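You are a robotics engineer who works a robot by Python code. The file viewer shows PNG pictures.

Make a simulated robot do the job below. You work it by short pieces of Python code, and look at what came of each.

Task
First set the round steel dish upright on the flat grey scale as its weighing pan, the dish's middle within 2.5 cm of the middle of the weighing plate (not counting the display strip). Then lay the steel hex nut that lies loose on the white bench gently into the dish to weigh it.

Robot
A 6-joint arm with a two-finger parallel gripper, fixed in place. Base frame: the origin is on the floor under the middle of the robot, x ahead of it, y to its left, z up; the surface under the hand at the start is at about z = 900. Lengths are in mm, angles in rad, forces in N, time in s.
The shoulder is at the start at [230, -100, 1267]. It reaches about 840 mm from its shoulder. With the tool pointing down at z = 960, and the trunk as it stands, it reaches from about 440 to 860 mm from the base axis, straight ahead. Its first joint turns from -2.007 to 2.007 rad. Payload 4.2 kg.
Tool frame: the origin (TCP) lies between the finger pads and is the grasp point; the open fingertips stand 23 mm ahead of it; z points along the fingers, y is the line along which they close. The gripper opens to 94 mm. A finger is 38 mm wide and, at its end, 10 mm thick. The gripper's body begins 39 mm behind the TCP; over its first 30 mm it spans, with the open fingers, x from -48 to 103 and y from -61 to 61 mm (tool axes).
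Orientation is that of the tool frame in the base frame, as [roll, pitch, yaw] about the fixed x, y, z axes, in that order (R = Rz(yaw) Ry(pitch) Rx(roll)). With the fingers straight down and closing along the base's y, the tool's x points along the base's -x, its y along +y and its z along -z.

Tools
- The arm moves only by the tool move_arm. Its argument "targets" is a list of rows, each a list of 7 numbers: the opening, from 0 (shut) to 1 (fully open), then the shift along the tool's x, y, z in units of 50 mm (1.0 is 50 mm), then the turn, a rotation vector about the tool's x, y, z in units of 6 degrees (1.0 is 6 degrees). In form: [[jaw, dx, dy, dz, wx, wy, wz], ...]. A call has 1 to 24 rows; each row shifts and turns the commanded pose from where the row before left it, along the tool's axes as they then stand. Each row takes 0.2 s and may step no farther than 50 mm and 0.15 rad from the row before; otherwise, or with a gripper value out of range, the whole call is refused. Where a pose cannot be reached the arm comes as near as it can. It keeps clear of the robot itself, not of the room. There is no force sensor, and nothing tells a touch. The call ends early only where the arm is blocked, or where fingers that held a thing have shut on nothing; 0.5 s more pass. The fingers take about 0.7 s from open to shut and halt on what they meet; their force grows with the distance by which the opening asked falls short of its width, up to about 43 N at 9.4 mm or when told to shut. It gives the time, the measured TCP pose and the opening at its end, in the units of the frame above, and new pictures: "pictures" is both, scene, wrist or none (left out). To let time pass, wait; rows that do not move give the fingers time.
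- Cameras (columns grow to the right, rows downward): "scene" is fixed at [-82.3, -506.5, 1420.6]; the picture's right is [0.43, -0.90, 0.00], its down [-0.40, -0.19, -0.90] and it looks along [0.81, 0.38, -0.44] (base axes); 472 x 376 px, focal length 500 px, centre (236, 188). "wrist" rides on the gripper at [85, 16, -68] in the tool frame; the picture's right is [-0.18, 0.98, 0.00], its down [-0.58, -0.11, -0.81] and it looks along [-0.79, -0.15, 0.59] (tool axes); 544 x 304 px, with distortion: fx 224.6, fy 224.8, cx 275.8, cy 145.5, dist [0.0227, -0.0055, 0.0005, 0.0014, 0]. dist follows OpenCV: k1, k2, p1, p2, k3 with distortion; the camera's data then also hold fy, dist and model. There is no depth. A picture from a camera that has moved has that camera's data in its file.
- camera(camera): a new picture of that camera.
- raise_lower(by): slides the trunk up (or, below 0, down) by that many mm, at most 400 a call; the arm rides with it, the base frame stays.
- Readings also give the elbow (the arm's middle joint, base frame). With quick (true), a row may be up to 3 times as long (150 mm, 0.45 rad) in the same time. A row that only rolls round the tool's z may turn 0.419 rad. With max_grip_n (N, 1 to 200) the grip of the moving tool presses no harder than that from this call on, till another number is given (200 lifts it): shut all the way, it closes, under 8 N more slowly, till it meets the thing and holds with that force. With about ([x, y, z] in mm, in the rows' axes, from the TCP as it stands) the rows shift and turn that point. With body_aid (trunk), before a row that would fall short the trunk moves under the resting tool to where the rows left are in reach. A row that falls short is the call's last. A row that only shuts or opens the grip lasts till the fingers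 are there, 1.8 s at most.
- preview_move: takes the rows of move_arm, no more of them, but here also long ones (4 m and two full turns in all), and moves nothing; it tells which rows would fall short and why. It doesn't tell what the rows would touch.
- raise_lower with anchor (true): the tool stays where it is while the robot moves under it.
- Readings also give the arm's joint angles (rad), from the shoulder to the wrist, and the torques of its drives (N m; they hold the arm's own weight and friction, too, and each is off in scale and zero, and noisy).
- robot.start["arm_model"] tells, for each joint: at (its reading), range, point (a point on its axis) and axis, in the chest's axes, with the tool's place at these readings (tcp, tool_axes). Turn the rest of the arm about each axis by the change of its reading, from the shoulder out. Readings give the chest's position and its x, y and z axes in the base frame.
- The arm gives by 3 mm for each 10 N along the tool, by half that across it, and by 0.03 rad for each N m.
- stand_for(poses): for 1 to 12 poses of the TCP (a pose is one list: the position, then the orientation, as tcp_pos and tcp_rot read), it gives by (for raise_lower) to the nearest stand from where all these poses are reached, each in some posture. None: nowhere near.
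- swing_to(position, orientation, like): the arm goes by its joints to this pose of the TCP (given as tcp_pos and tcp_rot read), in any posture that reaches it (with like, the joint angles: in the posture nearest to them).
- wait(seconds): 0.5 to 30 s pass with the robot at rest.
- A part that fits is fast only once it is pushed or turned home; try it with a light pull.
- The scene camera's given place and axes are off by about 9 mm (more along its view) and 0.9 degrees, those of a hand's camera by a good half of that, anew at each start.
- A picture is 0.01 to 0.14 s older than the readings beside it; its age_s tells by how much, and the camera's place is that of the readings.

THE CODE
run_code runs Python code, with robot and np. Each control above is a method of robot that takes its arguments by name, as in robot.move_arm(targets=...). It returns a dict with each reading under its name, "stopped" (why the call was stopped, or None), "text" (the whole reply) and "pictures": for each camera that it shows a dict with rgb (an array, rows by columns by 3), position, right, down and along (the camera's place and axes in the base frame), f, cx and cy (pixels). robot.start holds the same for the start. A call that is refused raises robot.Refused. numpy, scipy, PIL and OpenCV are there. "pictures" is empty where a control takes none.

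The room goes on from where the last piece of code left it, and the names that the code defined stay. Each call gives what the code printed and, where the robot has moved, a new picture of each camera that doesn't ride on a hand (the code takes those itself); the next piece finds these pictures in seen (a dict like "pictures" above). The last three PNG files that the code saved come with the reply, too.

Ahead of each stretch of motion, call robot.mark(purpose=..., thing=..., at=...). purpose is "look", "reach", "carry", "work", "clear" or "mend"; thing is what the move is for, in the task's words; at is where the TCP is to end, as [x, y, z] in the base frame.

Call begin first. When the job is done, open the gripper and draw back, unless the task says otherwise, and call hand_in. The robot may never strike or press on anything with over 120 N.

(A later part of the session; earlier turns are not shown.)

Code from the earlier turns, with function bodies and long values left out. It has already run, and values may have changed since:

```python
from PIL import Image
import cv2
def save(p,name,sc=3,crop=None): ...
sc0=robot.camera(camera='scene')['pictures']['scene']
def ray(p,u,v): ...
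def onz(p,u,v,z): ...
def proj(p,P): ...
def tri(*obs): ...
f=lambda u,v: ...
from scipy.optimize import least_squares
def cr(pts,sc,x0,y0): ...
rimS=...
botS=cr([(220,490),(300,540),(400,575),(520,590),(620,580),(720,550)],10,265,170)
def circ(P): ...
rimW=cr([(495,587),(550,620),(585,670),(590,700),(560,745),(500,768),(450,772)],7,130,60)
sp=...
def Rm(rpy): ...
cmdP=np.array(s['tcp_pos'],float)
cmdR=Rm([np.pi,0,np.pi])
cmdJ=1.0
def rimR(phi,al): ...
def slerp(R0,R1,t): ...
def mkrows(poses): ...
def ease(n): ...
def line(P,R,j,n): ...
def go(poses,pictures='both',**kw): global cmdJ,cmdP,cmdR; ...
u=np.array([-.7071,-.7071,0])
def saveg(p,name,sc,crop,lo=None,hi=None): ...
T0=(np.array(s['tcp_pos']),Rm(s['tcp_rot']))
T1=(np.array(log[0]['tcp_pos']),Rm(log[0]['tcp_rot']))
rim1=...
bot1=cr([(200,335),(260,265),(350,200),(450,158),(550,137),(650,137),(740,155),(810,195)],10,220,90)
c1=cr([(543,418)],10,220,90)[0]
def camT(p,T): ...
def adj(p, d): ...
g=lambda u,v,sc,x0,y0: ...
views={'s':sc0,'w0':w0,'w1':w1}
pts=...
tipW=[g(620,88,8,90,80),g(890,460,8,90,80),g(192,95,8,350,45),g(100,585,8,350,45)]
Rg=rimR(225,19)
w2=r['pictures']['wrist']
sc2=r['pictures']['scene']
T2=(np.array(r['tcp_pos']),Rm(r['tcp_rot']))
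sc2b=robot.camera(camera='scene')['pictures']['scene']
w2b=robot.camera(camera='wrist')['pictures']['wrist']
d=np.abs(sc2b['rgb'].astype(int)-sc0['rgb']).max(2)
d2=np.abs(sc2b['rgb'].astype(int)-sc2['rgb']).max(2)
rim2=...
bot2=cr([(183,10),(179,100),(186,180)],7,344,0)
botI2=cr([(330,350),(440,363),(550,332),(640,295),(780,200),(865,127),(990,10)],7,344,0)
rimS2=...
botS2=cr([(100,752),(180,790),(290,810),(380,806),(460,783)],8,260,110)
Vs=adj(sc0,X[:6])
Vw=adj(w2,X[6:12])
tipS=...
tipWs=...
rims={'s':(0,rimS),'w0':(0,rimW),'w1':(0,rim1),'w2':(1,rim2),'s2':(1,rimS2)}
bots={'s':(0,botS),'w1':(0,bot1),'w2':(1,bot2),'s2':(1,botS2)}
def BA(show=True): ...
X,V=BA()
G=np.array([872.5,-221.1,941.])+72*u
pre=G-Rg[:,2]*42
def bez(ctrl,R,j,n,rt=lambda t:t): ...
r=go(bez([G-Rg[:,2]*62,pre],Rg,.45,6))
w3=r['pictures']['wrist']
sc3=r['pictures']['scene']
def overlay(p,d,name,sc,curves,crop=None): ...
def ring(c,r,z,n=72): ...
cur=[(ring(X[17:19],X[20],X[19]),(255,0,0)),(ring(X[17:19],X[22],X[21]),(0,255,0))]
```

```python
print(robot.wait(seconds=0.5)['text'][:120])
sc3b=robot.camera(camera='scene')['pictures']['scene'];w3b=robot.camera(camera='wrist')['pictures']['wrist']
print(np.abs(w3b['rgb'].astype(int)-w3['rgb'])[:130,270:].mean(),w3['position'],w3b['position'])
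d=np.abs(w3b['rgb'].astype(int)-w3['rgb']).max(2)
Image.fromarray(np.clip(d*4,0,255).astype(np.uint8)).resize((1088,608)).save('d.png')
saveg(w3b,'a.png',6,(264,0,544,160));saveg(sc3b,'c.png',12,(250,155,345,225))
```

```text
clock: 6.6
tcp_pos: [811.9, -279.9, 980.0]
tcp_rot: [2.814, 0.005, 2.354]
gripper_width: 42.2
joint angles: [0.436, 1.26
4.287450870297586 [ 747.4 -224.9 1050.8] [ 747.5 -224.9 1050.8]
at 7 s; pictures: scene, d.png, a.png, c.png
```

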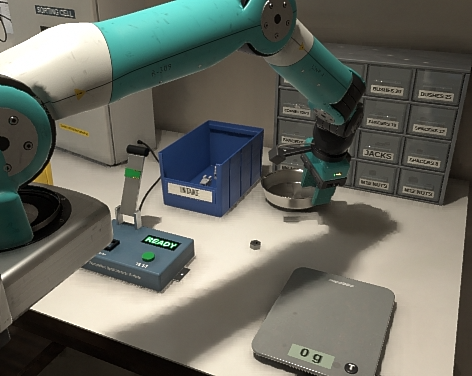

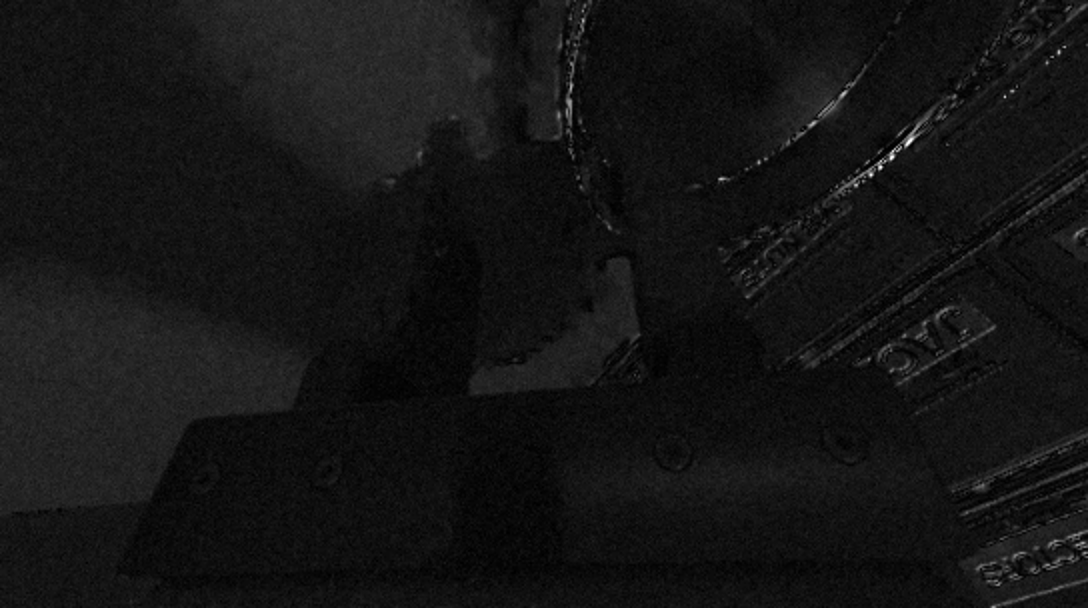

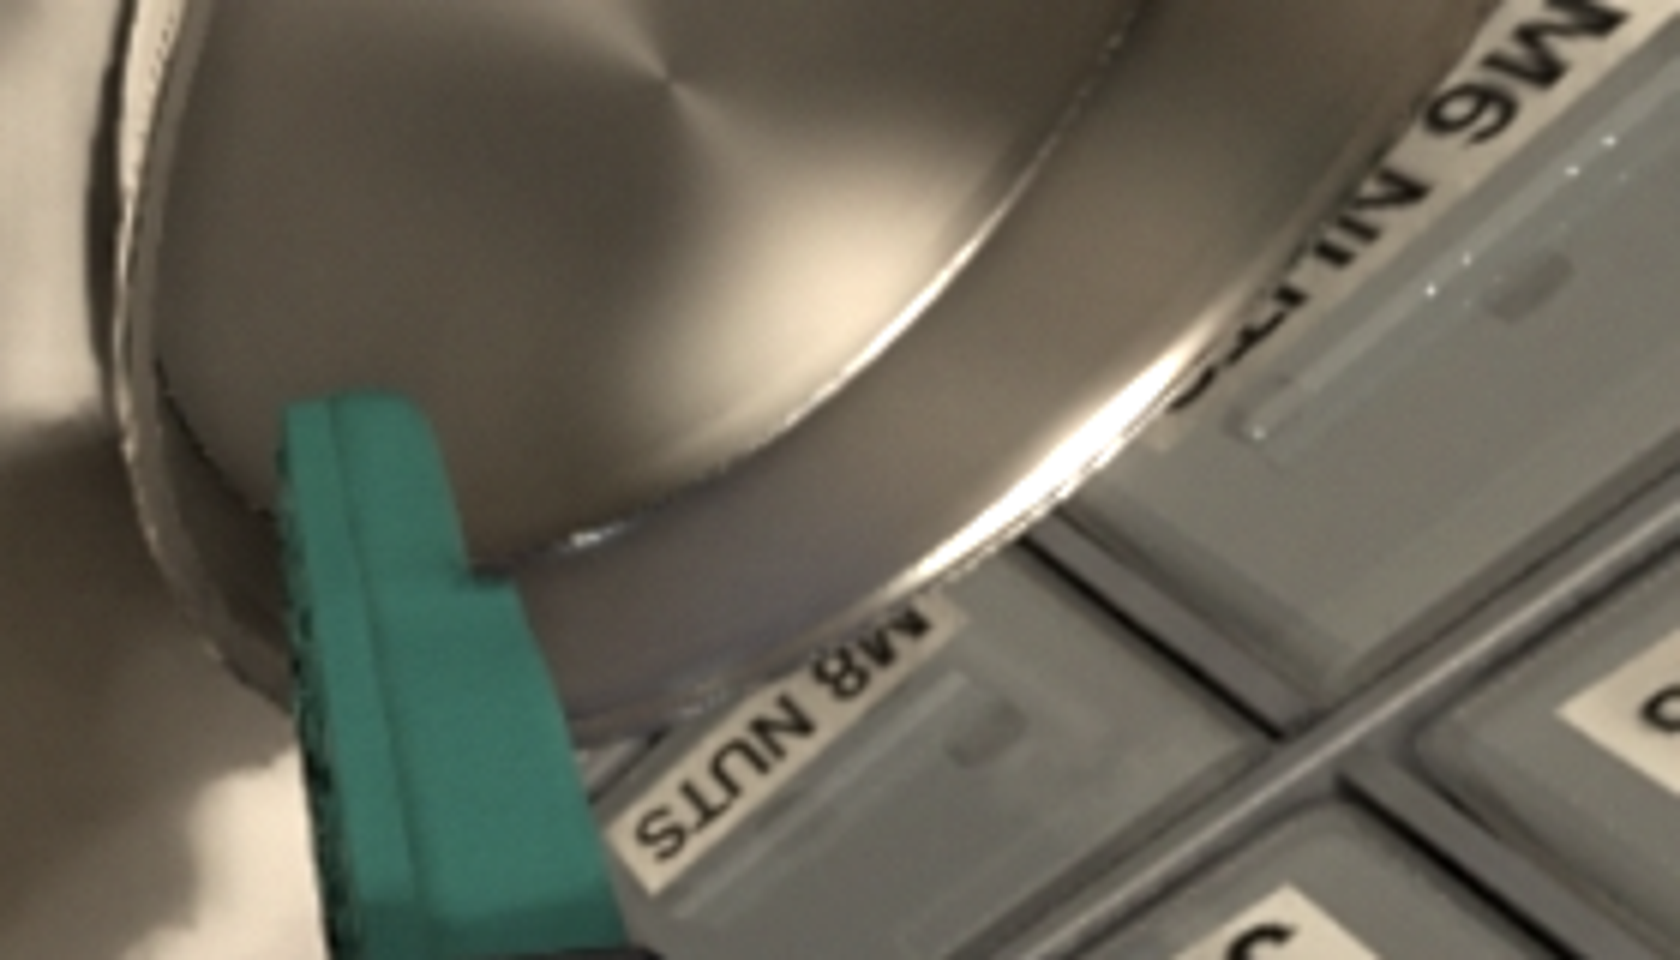

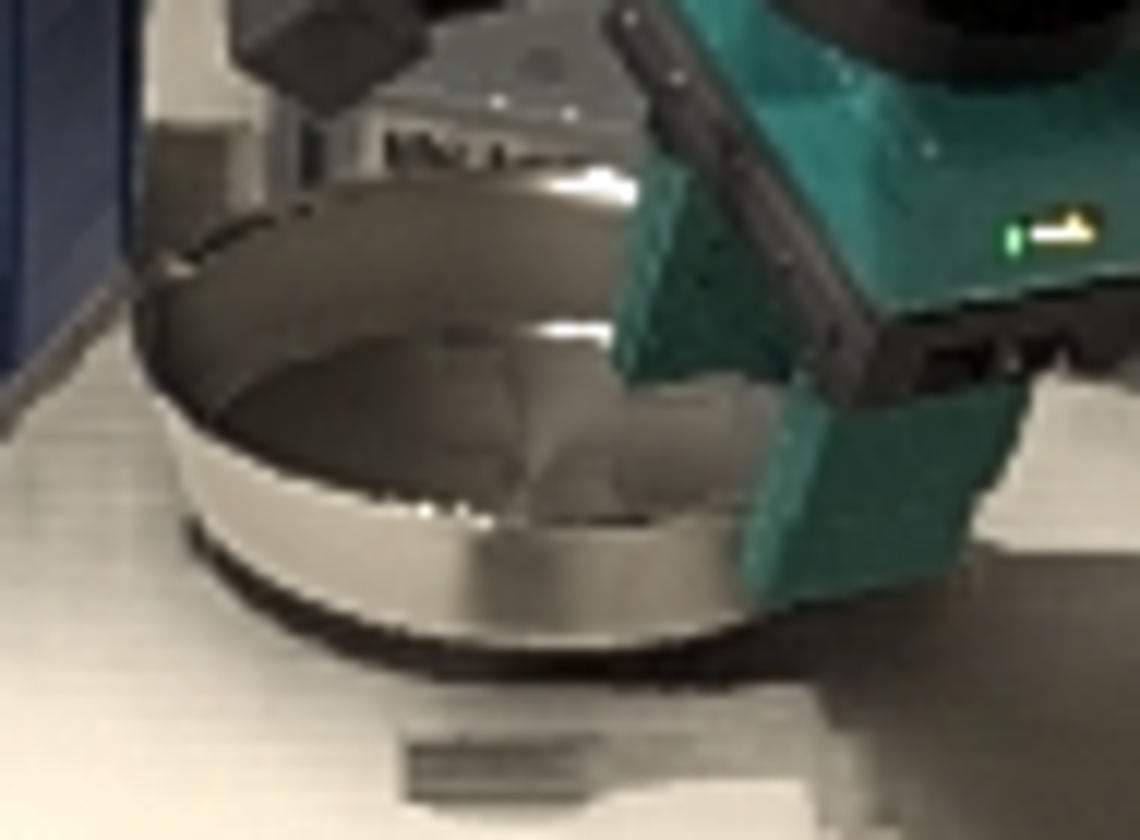

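```python
views['w3']=w3b;views['s3']=sc3b
rim3=cr([(172,10),(145,110),(123,220),(115,340),(122,460),(158,575),(225,668),(290,720),(600,742),(700,716),(940,595),(1070,497),(1200,365),(1330,220),(1490,15)],6,264,0)
botI3=cr([(168,390),(235,490),(590,540),(720,472),(850,370),(965,252),(1110,45)],6,264,0)
c3=g(670,85,6,264,0);cS3=g(527,478,12,250,155)
rimS3=cr([(130,310),(175,250),(280,200),(400,177),(590,170),(680,522),(550,528),(420,512),(270,460),(170,395)],12,250,155)
botS3=cr([(240,565),(330,612),(440,642),(560,650),(680,635)],12,250,155)
pts['l2BR']['w3']=g(603,835,6,264,0);pts['l2TR']['w3']=g(652,900,6,264,0)
pts['jBR']={'w2':g(888,1010,7,344,0),'s':f(1047,461)};pts['jTR']={'w2':g(990,1093,7,344,0),'s':f(1050,434)}
pts['jBR']['w3']=g(1556,710,6,264,0)
pts['j3BL']={'w2':f(1328,489),'w3':f(1439,443),'s':f(1087,467)};pts['j3TL']={'w2':f(1364,525),'w3':f(1493,490),'s':f(1090,441)}
pts['cen3']={'w3':c3,'s':cS3}
rims={'s':(0,rimS),'w0':(0,rimW),'w1':(0,rim1),'w3':(1,rim3),'s3':(1,rimS3)};bots={'s':(0,botS),'w1':(0,bot1),'s3':(1,botS3)}
X,V=BA()
for z in (908,911,914):print(z,circ([onz(V['w3'],*p,z) for p in botI3]),onz(V['w3'],*c3,z))
for z in (940,943,946):print(z,circ([onz(V['w3'],*p,z) for p in rim3]))
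cur=[(ring(X[17:19],X[20],X[19]),(255,0,0)),(ring(X[17:19],X[22],X[21]),(0,255,0))]
overlay(w3b,X[6:12],'w3.png',3,cur)
```

```text
scene [-7.63 -5.25  2.96 -0.36  1.24  0.46] wrist [1.65 0.1  7.14 0.09 0.17 0.1 ] tip [18.66  0.84 22.71]
dish [ 820.91 -277.    881.46 -214.04  942.2    74.92  910.9    63.38] [1.22 0.75 1.24 0.8  1.17 0.36 1.49 1.15]
logo [ 600.42 -386.78  919.72] [0.99 1.67 1.94] [ 0.63 -1.05 -0.02 -0.17  0.03 -0.46]
binc [738.24 -99.89 903.12] [2.18 0.81 2.42] [-0.74  0.4  -0.33 -0.13  0.16  0.34]
nut [ 666.27 -207.35  910.36] [1.3  0.73 1.7 ] [-0.02  0.01  0.4   0.07 -0.85 -0.37]
labBR [731.66 -82.9  937.84] [1.77 0.76 1.86] [-0.36 -0.07 -0.11  0.14  0.1  -0.14]
labTR [730.87 -83.03 963.21] [1.86 0.74 1.83] [-0.72  0.14  0.03  0.31 -0.09 -0.31]
binl [741.53  39.57 901.05] [2.98 1.27 2.6 ] [-0.13  0.16 -0.05  0.2 ]
r1 [564.23 -37.04 943.61] [1.59 0.85 2.05] [ 0.42 -0.34  0.13 -0.38]
r2 [ 565.88 -106.81  940.63] [1.67 1.05 2.12] [ 0.51 -0.53  0.15 -0.67]
r3 [ 539.63 -106.19  940.57] [1.17 0.82 1.62] [ 0.04 -0.04  0.02 -0.04]
r4 [539.66 -37.75 942.43] [1.44 0.84 2.  ] [-0.45  0.31 -0.13  0.34]
handle [ 626.91   14.19 1076.13] [1.84 0.72 1.62] [-0.04  0.07 -0.01  0.05]
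l3 [ 984.16 -366.92  924.93] [3.62 1.5  3.71] [-0.13  0.88  0.15  0.92]
l2 [ 988.55 -272.09  924.27] [3.75 1.37 2.42] [-0.16  0.19 -0.23  0.84  0.51 -0.18]
l2BR [ 982.06 -303.34  919.31] [2.86 1.08 1.85] [-1.19 -0.15 -0.35  0.3   0.11  0.01  0.11 -0.1 ]
l2TR [ 985.77 -304.47  934.25] [3.59 1.06 1.82] [-0.72  1.18 -0.15  0.34 -0.57 -0.16  0.72  0.03]
l3BL [ 985.53 -334.25  917.42] [3.81 1.16 2.37] [-0.03 -1.31 -0.46 -0.19  0.3   0.18]
l3TL [ 987.72 -334.54  932.98] [3.6  1.13 2.13] [ 0.04  0.94  0.36  0.22 -0.2  -0.23]
jBR [1430.29 -232.61  809.18] [70.58  3.46 26.25] [ 16.97 -44.05   2.06  -0.31 -59.17   0.08]
jTR [ 997.19 -304.61 1004.49] [6.31 0.96 1.88] [0.14 0.04 0.23 0.66]
j3BL [1252.51 -299.44  881.55] [23.46  4.17  8.23] [ 21.65 -38.94 -46.05   0.12   1.37  -0.33]
j3TL [1217.18 -304.22  921.35] [17.55  4.17  5.68] [ 19.71 -38.39 -56.98   0.14   1.28  -0.35]
cen3 [ 882.08 -213.68  912.65] [2.68 0.7  2.77] [ 0.   -0.08  0.34 -0.09]
prior [-1.53 -1.05  0.33 -0.59  2.07  0.77  0.55  0.03  1.43  0.26  0.48  0.3
  0.22  0.2   0.01]
tipW [ 0.31  0.17  0.72  0.4  -0.12  1.16  0.29  0.1  -0.97 -1.21 -0.08 -0.31
  0.43 -0.88  0.59 -0.99  0.33  0.32 -0.21  0.26 -1.14  0.52]
tipS [ 0.14  0.46  0.44  0.13 -0.77  0.31  1.17 -0.49]
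rims [-0.04 -0.15 -0.31  1.28  2.34  0.68 -0.46  0.04  0.26  0.46  0.65  0.5
 -0.11 -0.57]
rimw0 [-0.45  0.19 -0.43 -0.26 -0.14 -0.21 -0.8 ]
rimw1 [-0.13 -0.21 -0.91  0.07 -0.16 -0.11  0.31 -0.04 -0.46  0.17 -0.24 -1.74
 -2.08 -0.46  0.35  0.57  0.4  -0.68 -0.98]
rimw3 [ 0.27  0.23  0.3   0.19  0.3   0.07 -0.43 -0.43 -1.13  0.09  2.15  2.26
  0.13 -0.12  0.93]
rims3 [ 0.82  0.22 -0.48 -1.13  1.21  0.69  1.34  0.78 -1.31 -0.93]
bots [ 0.09 -0.33  0.    0.08 -0.65 -0.67]
botw1 [-0.23 -0.6  -0.19  0.26  0.65  0.61  0.62 -0.39]
bots3 [ 0.49  0.37  0.46 -0.12 -1.16]
cen [0.   0.14]
908 (array([ 887.21, -214.19,   65.  ]), np.float64(0.4062167163873198)) [ 886.57 -213.21  908.  ]
911 (array([ 884.31, -214.49,   63.6 ]), np.float64(0.39745383492765995)) [ 883.69 -213.52  911.  ]
914 (array([ 881.42, -214.78,   62.2 ]), np.float64(0.388690953489764)) [ 880.81 -213.84  914.  ]
940 (array([ 884.37, -212.97,   77.18]), np.float64(1.9790443585221595))
943 (array([ 880.69, -213.39,   75.02]), np.float64(1.9235931869137346))
946 (array([ 877.01, -213.81,   72.86]), np.float64(1.8681420167740868))
at 7 s; pictures: w3.png
```

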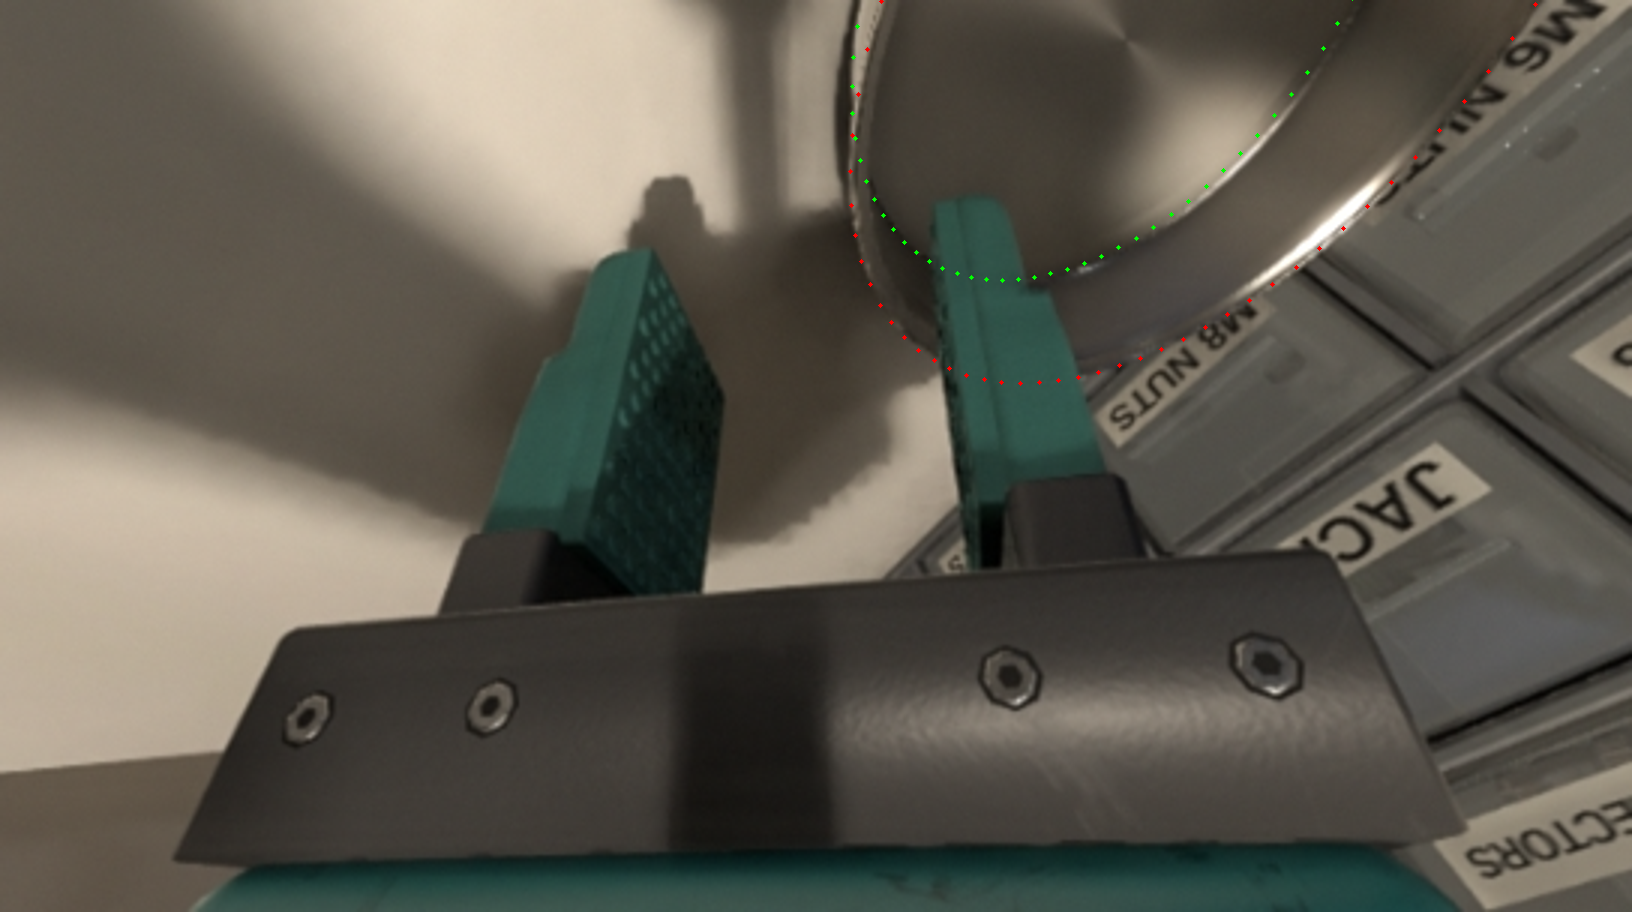

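```python
for n in ('jBR','j3BL','j3TL'):
    P,e=tri(*[(V[k],*uv) for k,uv in pts[n].items()]);print(n,P,np.array(e),[(k,proj(V[k],P)[0],np.array(uv)) for k,uv in pts[n].items()])
    del pts[n]
X,V=BA(False)
```

```text
jBR [ 936.95 -275.8  1004.31] [25.82 38.42 63.77] [('w2', array([503.98, 121.79]), array([470.36, 143.79])), ('s', array([330.7 , 152.11]), array([348.5 , 153.17])), ('w3', array([424.86, 186.32]), array([522.83, 117.83]))]
j3BL [1028.48 -303.59  976.68] [37.63 63.21 26.67] [('w2', array([471.02, 140.38]), array([442.17, 162.5 ])), ('w3', array([417.4 , 183.46]), array([479.17, 147.17])), ('s', array([350.97, 151.31]), array([361.83, 155.17]))]
j3TL [1030.71 -303.67  995.56] [37.9  62.78 25.68] [('w2', array([486.15, 152.88]), array([454.17, 174.5 ])), ('w3', array([431.15, 198.75]), array([497.17, 162.83])), ('s', array([352.06, 143.51]), array([362.83, 146.5 ]))]
scene [ 0.88 -6.17  1.41 -0.39  0.74  0.49] wrist [ 1.7  -0.13  6.82 -0.01  0.11  0.25] tip [18.72  0.92 22.72]
dish [ 820.33 -277.08  880.67 -213.55  942.95   74.88  911.37   63.1 ] [1.2  0.74 1.2  0.76 1.15 0.36 1.45 1.14]
logo [ 600.22 -387.56  919.07] [0.94 1.1  1.42] [ 0.25 -0.3  -0.01 -0.08  0.01 -0.21]
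binc [738.31 -99.97 903.67] [1.93 0.77 2.16] [-0.37  0.28 -0.25 -0.12  0.14  0.23]
nut [ 666.36 -207.38  910.44] [1.25 0.72 1.67] [-0.13  0.09  0.34  0.13 -0.72 -0.31]
labBR [731.56 -83.02 938.54] [1.74 0.75 1.89] [-0.06 -0.19 -0.11  0.02  0.15 -0.11]
labTR [730.77 -83.2  963.87] [1.77 0.72 1.79] [-0.45  0.06  0.    0.23 -0.03 -0.28]
binl [739.88  39.59 902.85] [2.84 1.25 2.54] [ 0.09 -0.12  0.04 -0.14]
r1 [564.39 -36.97 943.74] [1.57 0.85 2.05] [ 0.4  -0.33  0.12 -0.37]
r2 [ 566.2  -106.98  940.52] [1.5  0.96 1.94] [ 0.41 -0.43  0.12 -0.51]
r3 [ 539.93 -106.39  940.33] [1.18 0.82 1.63] [-0.13  0.12 -0.05  0.13]
r4 [539.9  -37.66 942.4 ] [1.48 0.85 2.08] [-0.51  0.34 -0.14  0.38]
handle [ 626.54   14.02 1076.91] [1.84 0.71 1.66] [-0.08  0.14 -0.02  0.11]
l3 [ 980.27 -365.67  927.04] [3.32 1.4  2.97] [-0.12  0.69  0.14  0.7 ]
l2 [ 984.3  -271.27  926.54] [3.41 1.27 2.2 ] [-0.1   0.01 -0.22  0.5   0.45 -0.37]
l2BR [ 981.3  -303.59  920.12] [2.42 0.95 1.67] [-0.36 -0.25 -0.28  0.12  0.19 -0.14  0.06  0.03]
l2TR [ 983.82 -304.52  935.5 ] [2.7  0.91 1.61] [-0.08  1.07 -0.01  0.04 -0.6  -0.33  0.49  0.21]
l3BL [ 980.77 -333.61  920.4 ] [3.37 1.09 2.17] [ 0.18 -1.63 -0.21 -0.4   0.02  0.19]
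l3TL [ 982.7  -333.94  935.86] [4.15 1.14 2.25] [ 0.22  0.67  0.62  0.09 -0.53 -0.23]
jTR [ 989.19 -304.68 1006.72] [6.04 0.91 1.78] [0.16 0.05 0.25 0.97]
cen3 [ 881.89 -213.7   913.16] [2.8  0.68 2.88] [-0.   -0.12  0.88 -0.15]
at 7 s; pictures: none, as the robot has not moved
```

```python
Cd=np.array([880.9,-213.6,940.])
G=Cd+71.3*u+[0,-.7,.3]
robot.mark(purpose='reach',thing='round steel dish',at=[float(x) for x in G])
r=go(bez([G-Rg[:,2]*30,G],Rg,.36,6))
w4=r['pictures']['wrist'];sc4=r['pictures']['scene'];T4=(np.array(r['tcp_pos']),Rm(r['tcp_rot']))
cur=[(ring(X[17:19],X[20],X[19]),(255,0,0)),(ring(X[17:19],X[22],X[21]),(0,255,0)),(np.array([880.9,-213.6,913]),(0,0,255))]
overlay(w4,X[6:12],'w4.png',3,cur);overlay(sc4,X[:6],'c.png',8,cur,(240,110,380,230))
```

```text
clock: 8.3
tcp_pos: [832.0, -264.8, 939.2]
tcp_rot: [2.809, 0.002, 2.357]
gripper_width: 33.1
joint angles: [0.4, 1.393, 0.0, 0.949, -0.384, 0.632, 0.641]
joint torques: [-0.16, -25.97, -0.06, -6.26, -0.65, -0.22, 0.05]
elbow: [553.7, -238.3, 1292.1]
joints allow a turn about the tool's z of: [2.269, -3.491]
trunk travel left (down, up): [-862.0, 128.0]
chest position: [230.1, 0.1, 1267.9]
chest axes: [[1.0, 0.0, -0.0001], [0.0, 1.0, 0.0001], [0.0001, -0.0001, 1.0]]
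stopped None err [ 1.52 -0.08 -1.1 ] [-0.04 -0.12  0.05]
at 8 s; pictures: scene, w4.png, c.png
```

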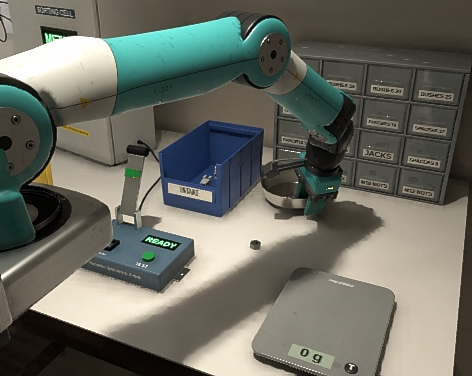

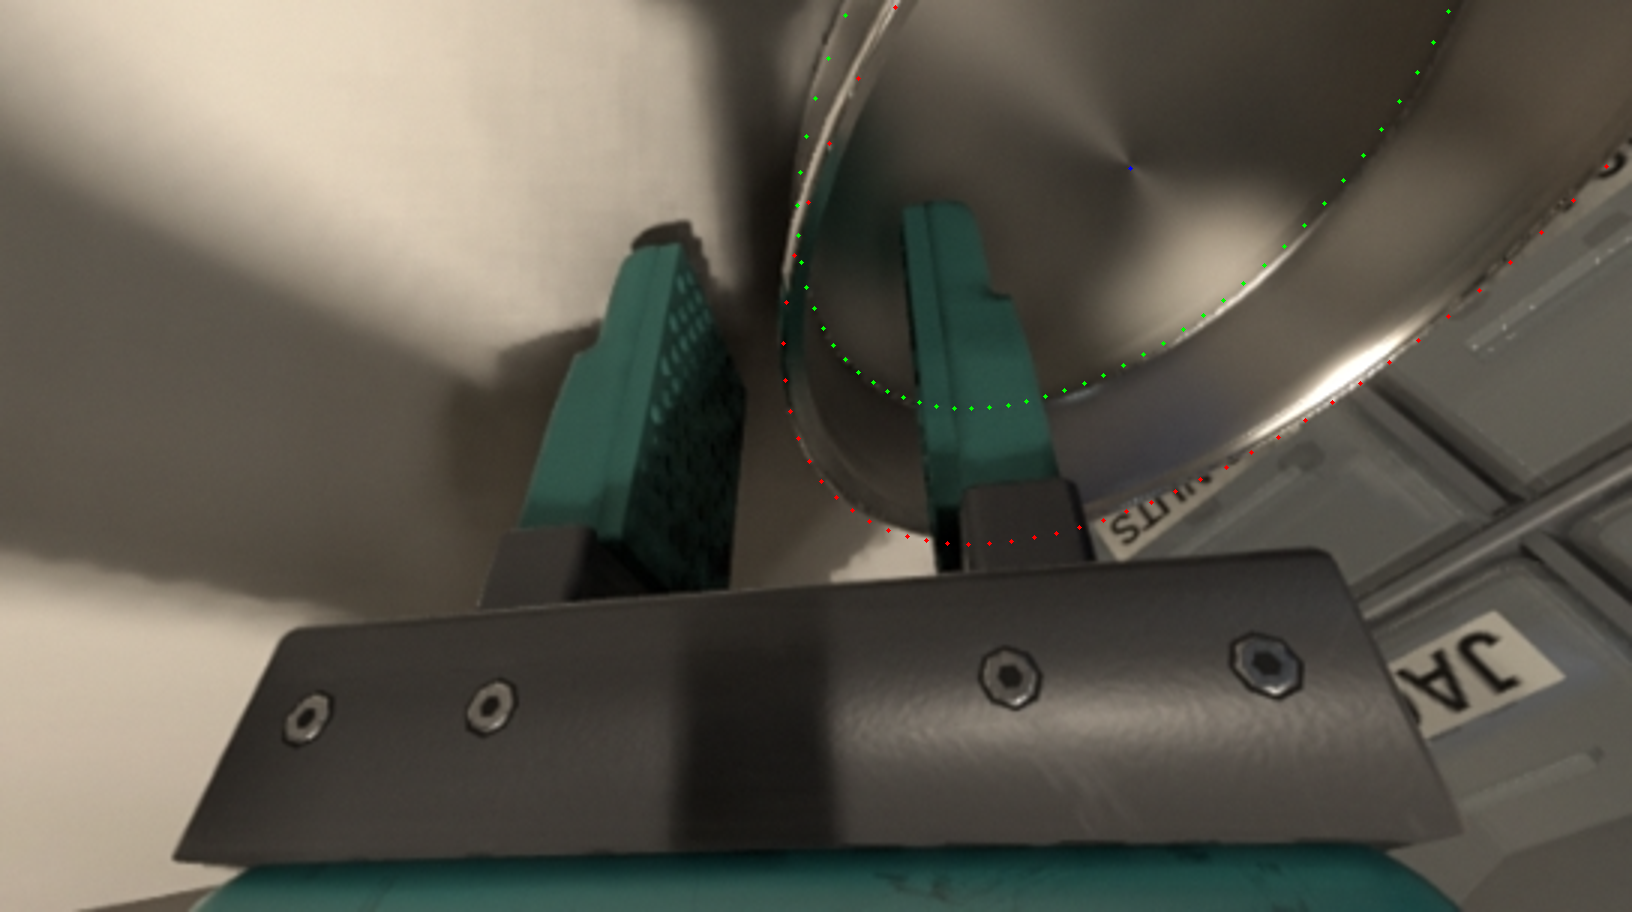

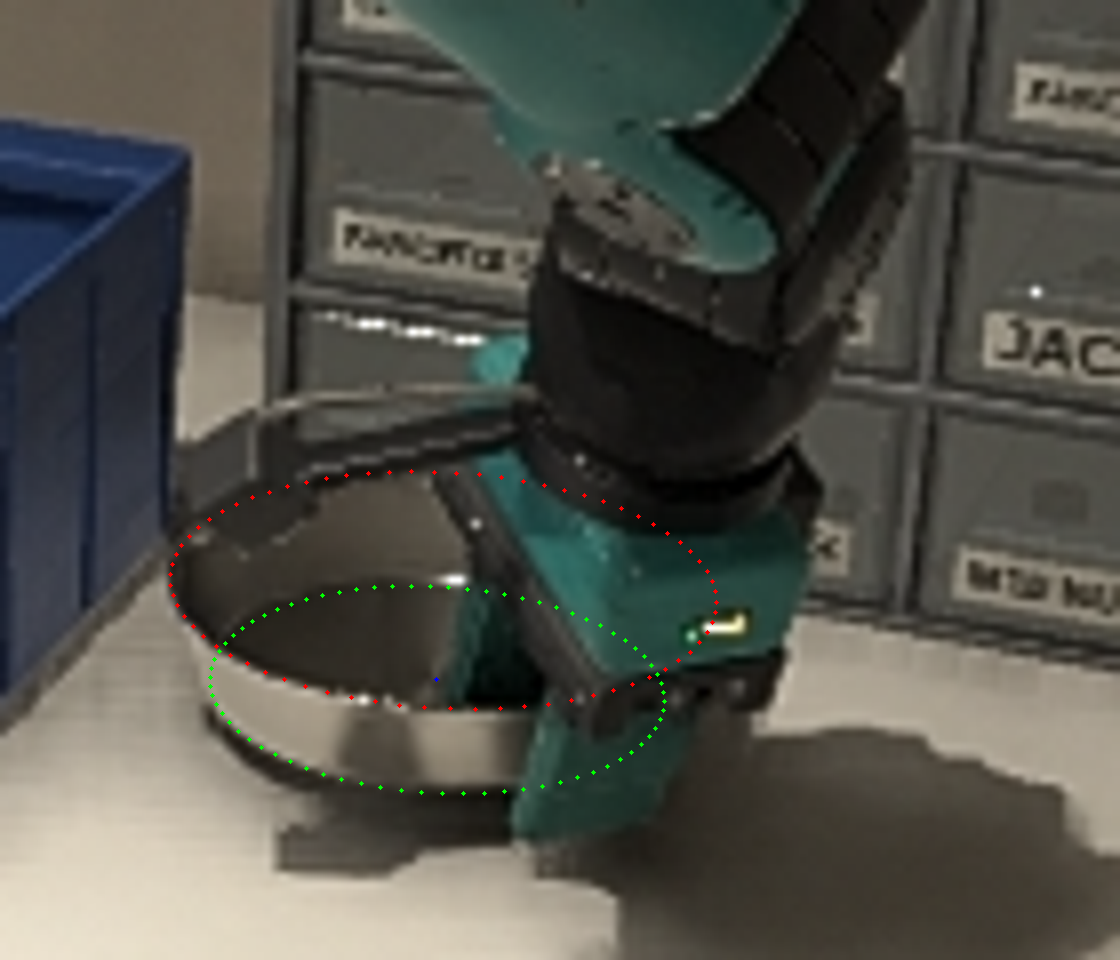

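```python
r=go([(cmdP,cmdR,0.0)],max_grip_n=40)
w5=r['pictures']['wrist'];sc5=r['pictures']['scene'];T5=(np.array(r['tcp_pos']),Rm(r['tcp_rot']))
overlay(w5,X[6:12],'w5.png',3,cur)
print(np.array([onz(V['s'],*p,919) for p in sp]))
saveg(sc5,'b.png',7,(240,225,410,376))
```

```text
clock: 9.1
tcp_pos: [832.5, -264.6, 939.6]
tcp_rot: [2.805, 0.003, 2.356]
gripper_width: 6.2
joint angles: [0.4, 1.393, 0.0, 0.948, -0.387, 0.63, 0.642]
joint torques: [0.66, -25.01, -0.04, -5.27, -0.28, 0.19, 0.04]
elbow: [551.8, -237.9, 1291.2]
joints allow a turn about the tool's z of: [2.269, -3.491]
trunk travel left (down, up): [-862.0, 128.0]
chest position: [230.1, 0.1, 1268.0]
chest axes: [[1.0, 0.0001, -0.0001], [-0.0001, 1.0, 0.0001], [0.0001, -0.0001, 1.0]]
stopped None err [ 2.02  0.12 -0.7 ] [ 0.08 -0.32 -0.01]
[[ 595.2  -305.2   919.  ]
 [ 423.8  -305.31  919.  ]
 [ 619.87 -327.9   919.  ]
 [ 618.05 -455.87  919.  ]
 [ 588.78 -473.82  919.  ]
 [ 435.78 -473.08  919.  ]
 [ 399.96 -323.64  919.  ]
 [ 399.81 -413.7   919.  ]
 [ 435.6  -358.17  919.  ]
 [ 435.57 -418.73  919.  ]
 [ 412.15 -419.36  919.  ]
 [ 412.27 -358.68  919.  ]
 [ 424.48 -443.19  919.  ]]
at 9 s; pictures: scene, w5.png, b.png
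```

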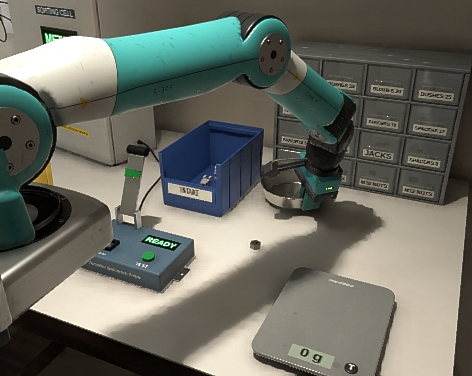

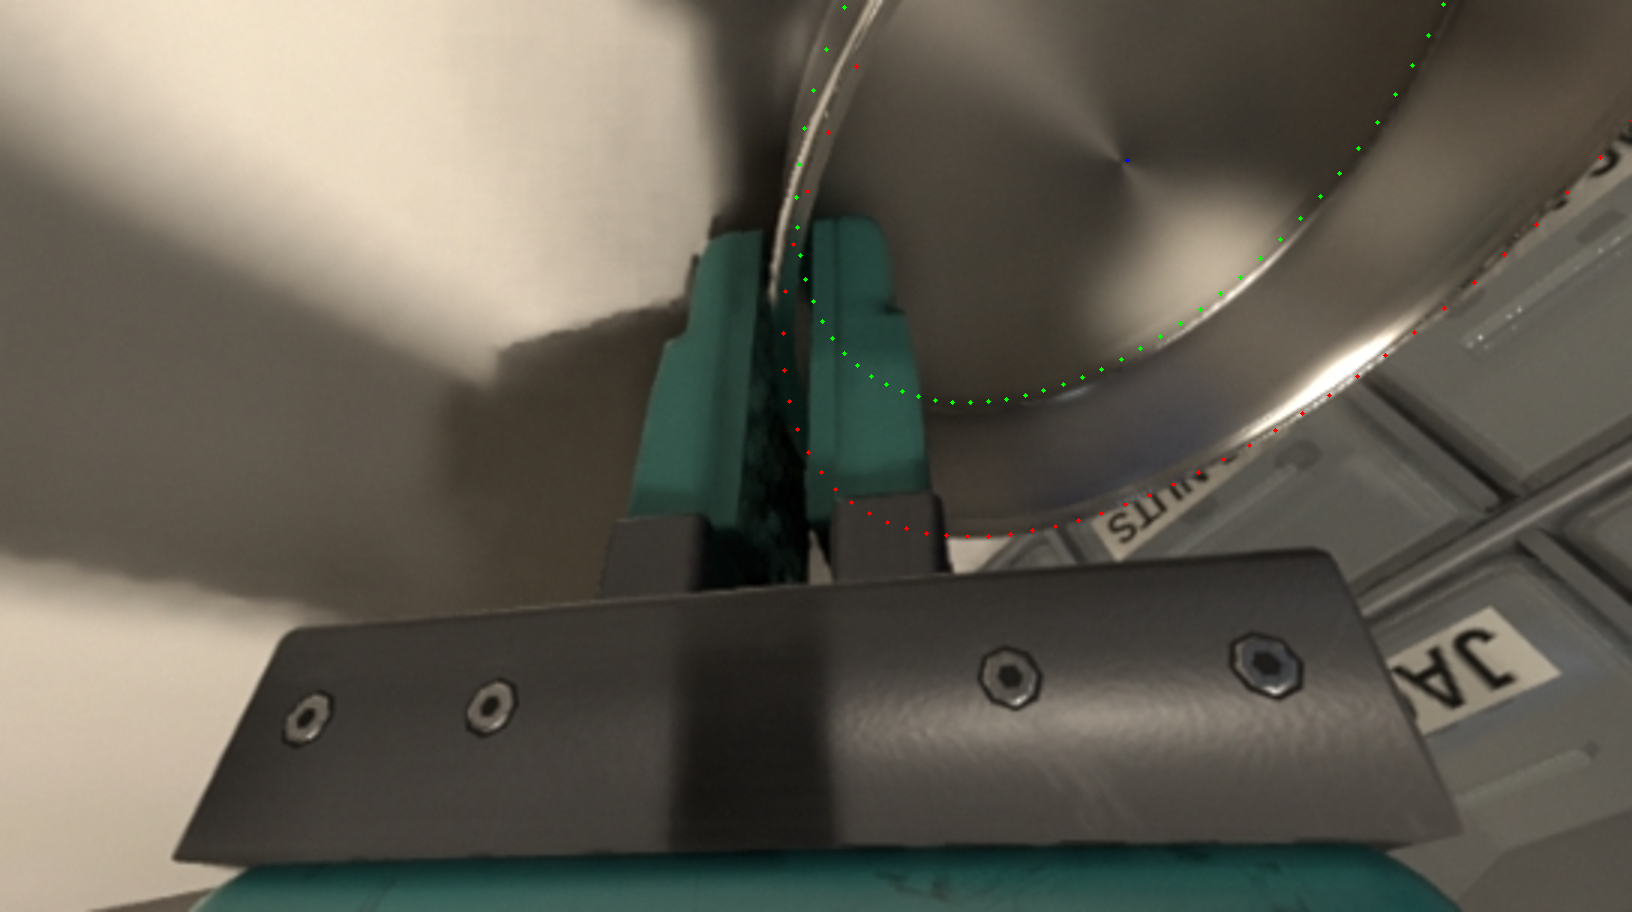

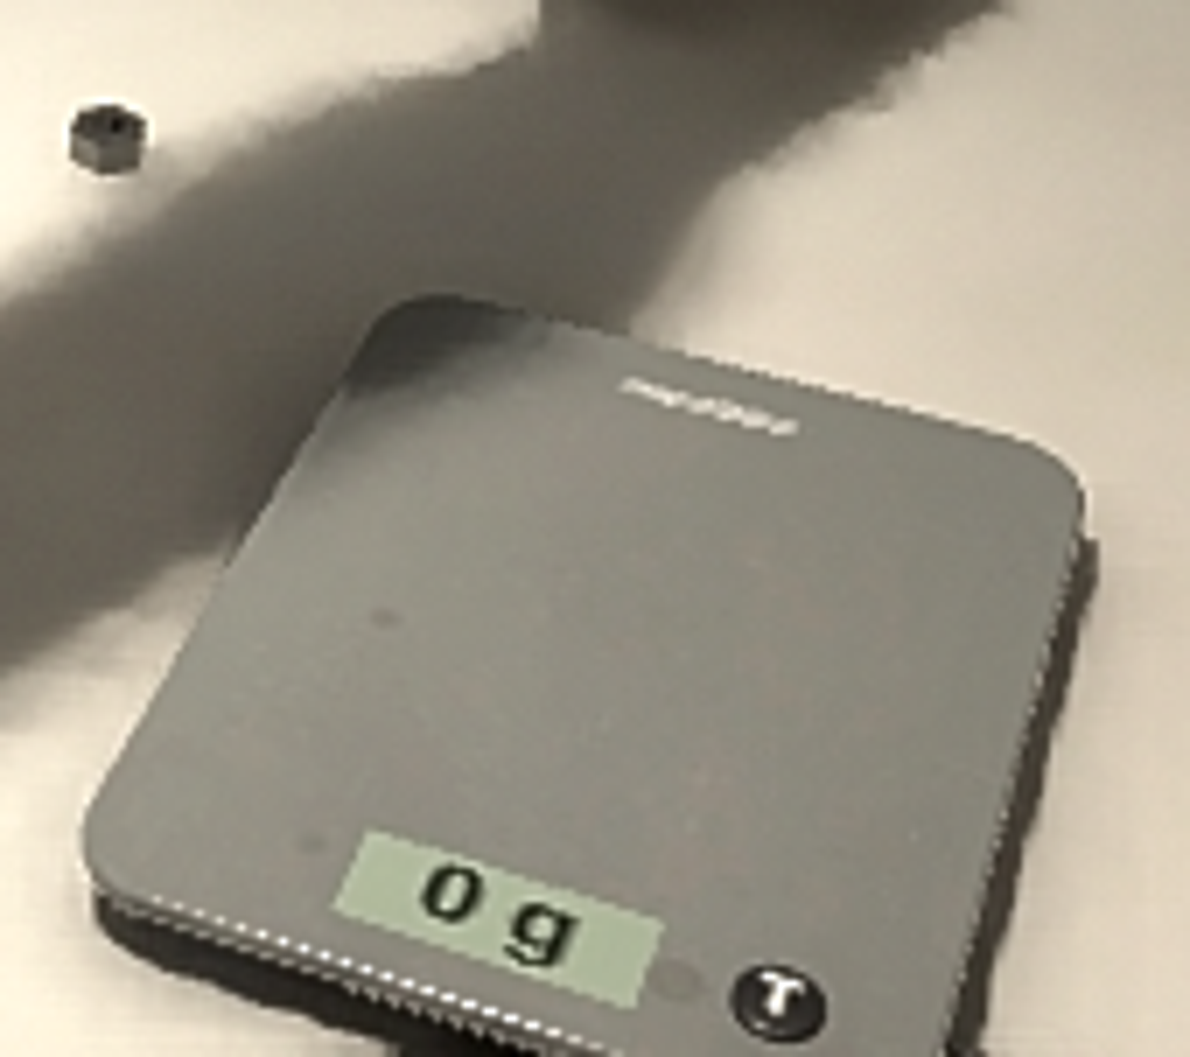

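```python
Sc=np.array([532.,-389.,919.])
Gp=np.array([Sc[0],Sc[1],956.])+70*u
hov=Gp+[0,0,35]
robot.mark(purpose='carry',thing='round steel dish',at=[float(x) for x in Gp])
path=bez([cmdP+[0,0,70],cmdP+[-20,-10,100],hov+[40,20,40],hov+[0,0,25],hov],Rg,0,20)
print(robot.preview_move(targets=mkrows(path))['text'])
print(np.array([p for p,_,_ in path]))
r=go(path)
w6=r['pictures']['wrist'];sc6=r['pictures']['scene'];T6=(np.array(r['tcp_pos']),Rm(r['tcp_rot']))
def carry(P,Ta,Tb): return Tb[0]+(np.atleast_2d(P)-Ta[0])@Ta[1]@Tb[1].T
cur6=[(carry(P,T5,T6),c) for P,c in cur]
rect=np.array([[x,y,919] for x in np.linspace(400,619,23) for y in (-305,-473.5)]+[[x,y,919] for x in (400,619) for y in np.linspace(-305,-473.5,18)])
overlay(w6,X[6:12],'w6.png',3,cur6+[(rect,(255,255,0))]);overlay(sc6,X[:6],'c.png',6,cur6,(230,170,430,376))
```

```text
every row is in reach
[[ 830.41 -264.76  946.45]
 [ 829.84 -265.04  955.56]
 [ 827.86 -266.03  966.62]
 [ 822.98 -268.46  978.6 ]
 [ 813.34 -273.28  990.47]
 [ 797.18 -281.35 1001.34]
 [ 773.37 -293.24 1010.5 ]
 [ 741.94 -308.94 1017.47]
 [ 704.21 -327.77 1022.05]
 [ 662.74 -348.48 1024.24]
 [ 620.81 -369.42 1024.26]
 [ 581.77 -388.92 1022.45]
 [ 548.4  -405.58 1019.23]
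 [ 522.35 -418.59 1015.04]
 [ 503.99 -427.76 1010.3 ]
 [ 492.5  -433.5  1005.4 ]
 [ 486.29 -436.61 1000.71]
 [ 483.54 -437.98  996.54]
 [ 482.64 -438.43  993.21]
 [ 482.5  -438.5   991.  ]]
clock: 13.4
tcp_pos: [482.8, -439.1, 989.8]
tcp_rot: [2.816, 0.003, 2.355]
gripper_width: 6.2
joint angles: [1.119, 0.956, 0.0, 1.881, -0.335, 0.391, -0.218]
joint torques: [-0.34, -21.62, 0.02, -3.21, -1.11, 0.11, 0.02]
elbow: [361.4, -377.1, 1439.0]
joints allow a turn about the tool's z of: [3.142, -2.793]
trunk travel left (down, up): [-862.0, 128.0]
chest position: [230.1, 0.0, 1267.9]
chest axes: [[1.0, 0.0, -0.0001], [0.0, 1.0, 0.0002], [0.0001, -0.0002, 1.0]]
stopped None err [ 0.3 -0.6 -1.2] [-0.37  0.12 -0.07]
at 13 s; pictures: scene, w6.png, c.png
```

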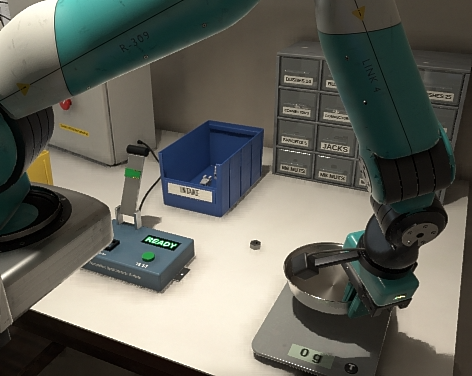

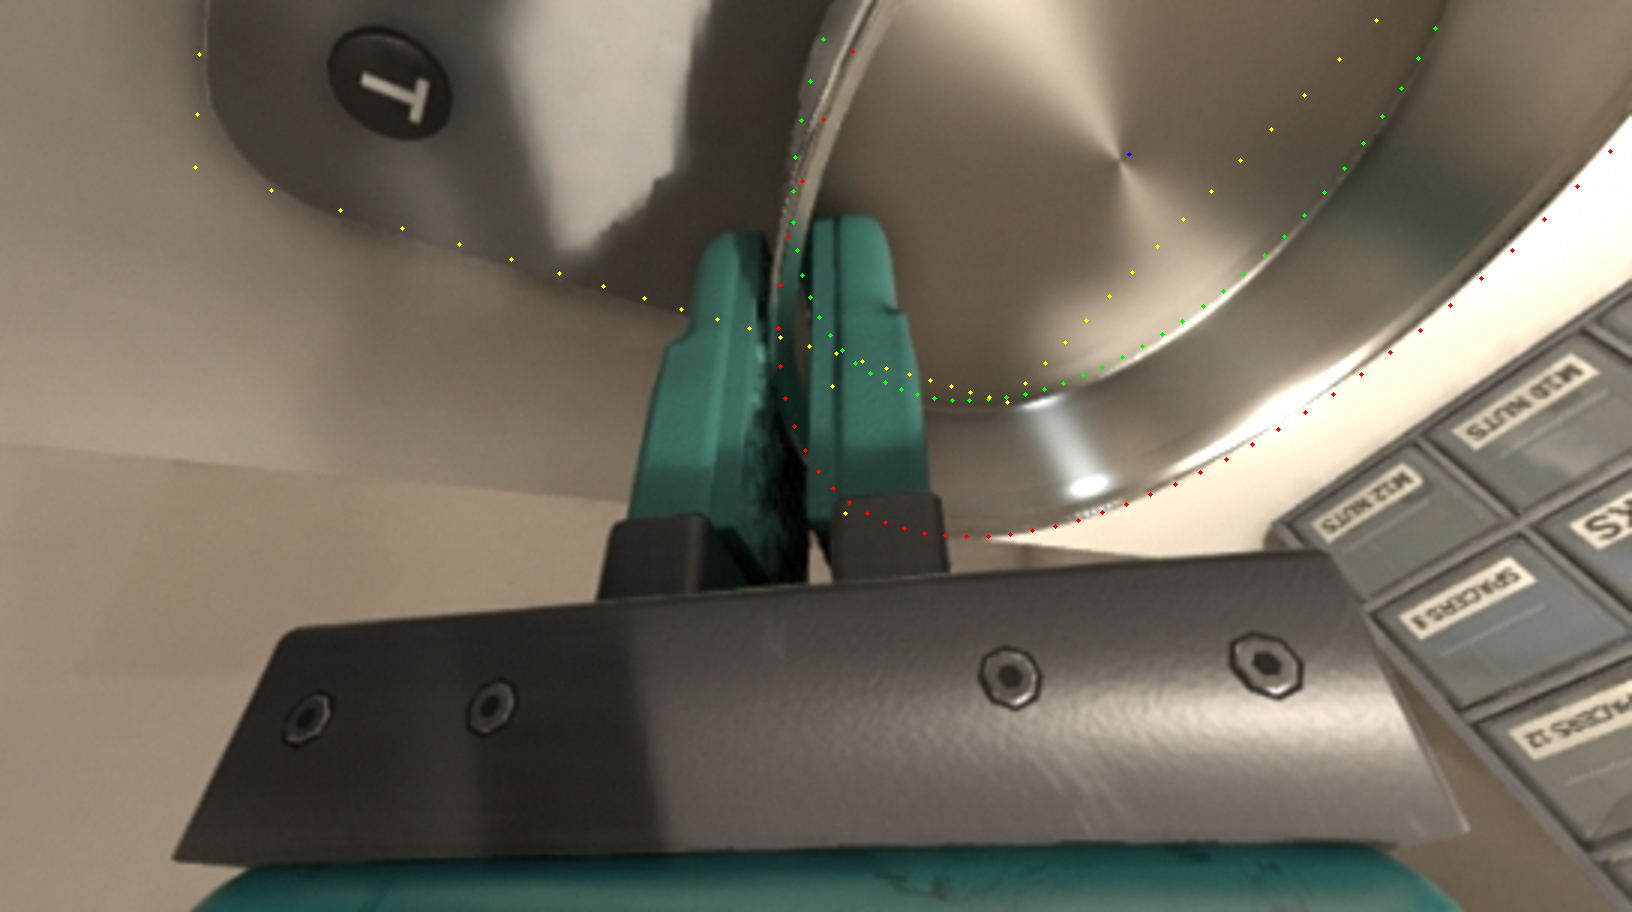

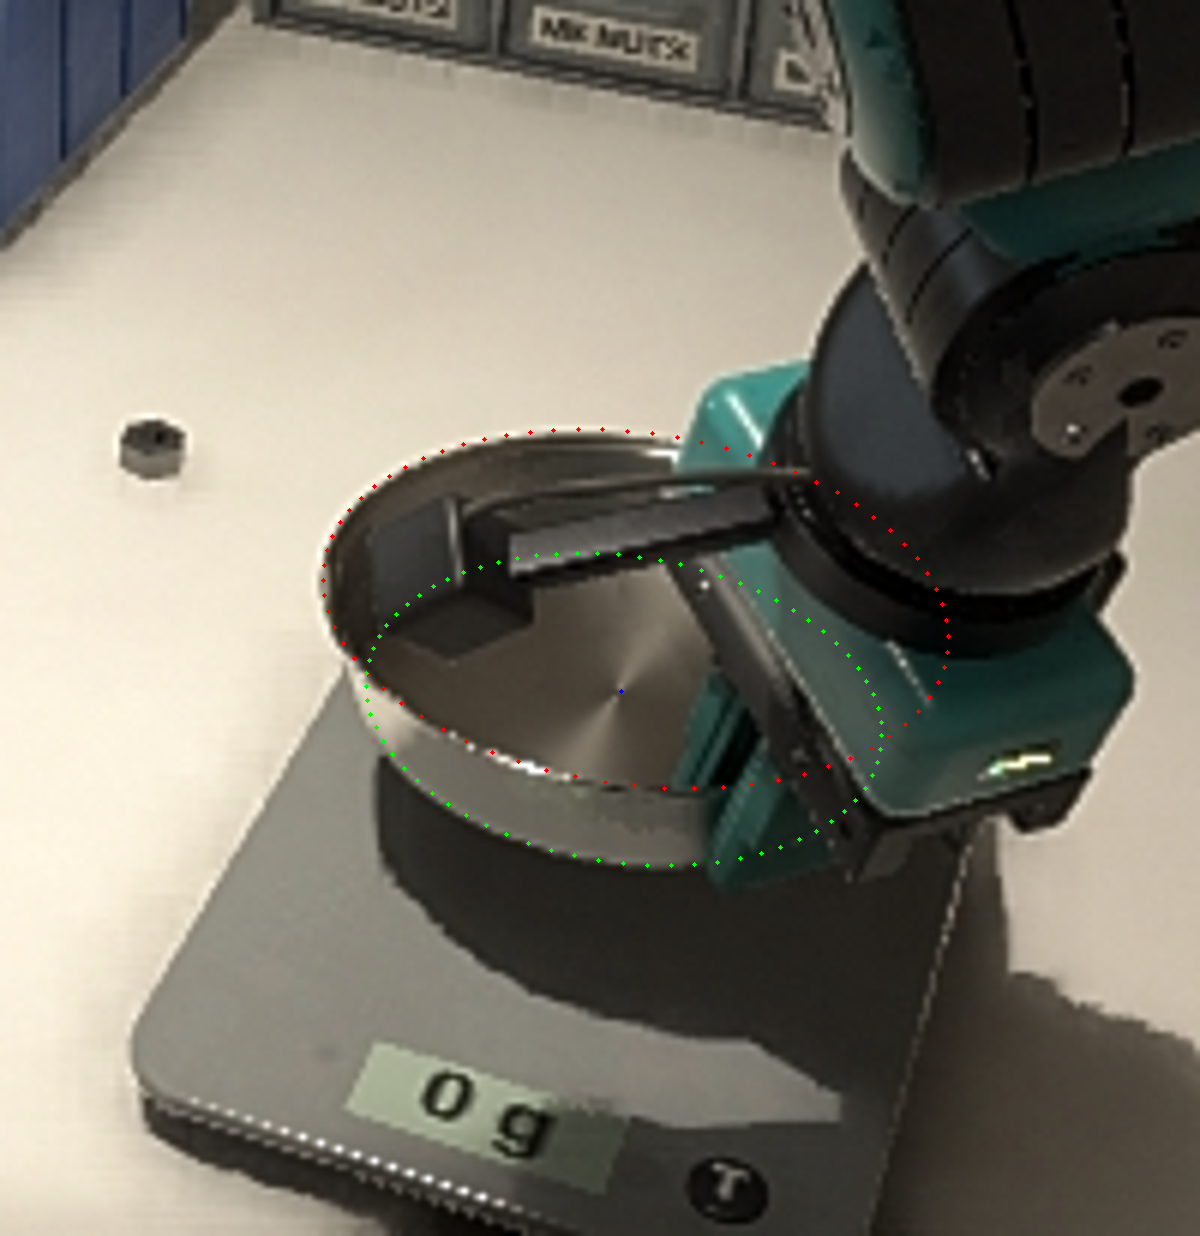

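```python
print(tri((adj(w6,X[6:12]),*f(390,84)),(V['s'],*g(778,1002,7,240,225))))
print(cur6[2][0])
Rp=rimR(225,19.8)
Gp=np.array([483.3,-438.2,957.5])
r=go(line(Gp,Rp,0,7))
w7=r['pictures']['wrist'];sc7=r['pictures']['scene'];T7=(np.array(r['tcp_pos']),Rm(r['tcp_rot']))
cur7=[(carry(P,T5,T7),c) for P,c in cur]
overlay(w7,X[6:12],'w7.png',3,cur7+[(rect,(255,255,0))]);save(sc7,'c.png',6,(230,170,430,376))
```

```text
(array([ 423.03, -444.4 ,  921.43]), [np.float64(1.1841649393649705), np.float64(1.1841649393650417)])
[[ 531.04 -388.36  962.43]]
clock: 15.1
tcp_pos: [482.7, -438.8, 958.0]
tcp_rot: [2.795, 0.001, 2.355]
gripper_width: 6.2
joint angles: [1.127, 1.047, 0.0, 1.838, -0.349, 0.356, -0.236]
joint torques: [0.06, -19.98, 0.11, -3.13, -0.71, -0.02, 0.05]
elbow: [366.5, -389.7, 1410.8]
joints allow a turn about the tool's z of: [3.142, -2.618]
trunk travel left (down, up): [-862.0, 128.0]
chest position: [230.0, 0.1, 1268.1]
chest axes: [[1.0, -0.0001, 0.0], [0.0001, 1.0, 0.0001], [0.0, -0.0001, 1.0]]
stopped None err [-0.6 -0.6  0.5] [ 0.   -0.08 -0.07]
at 15 s; pictures: scene, w7.png, c.png
```

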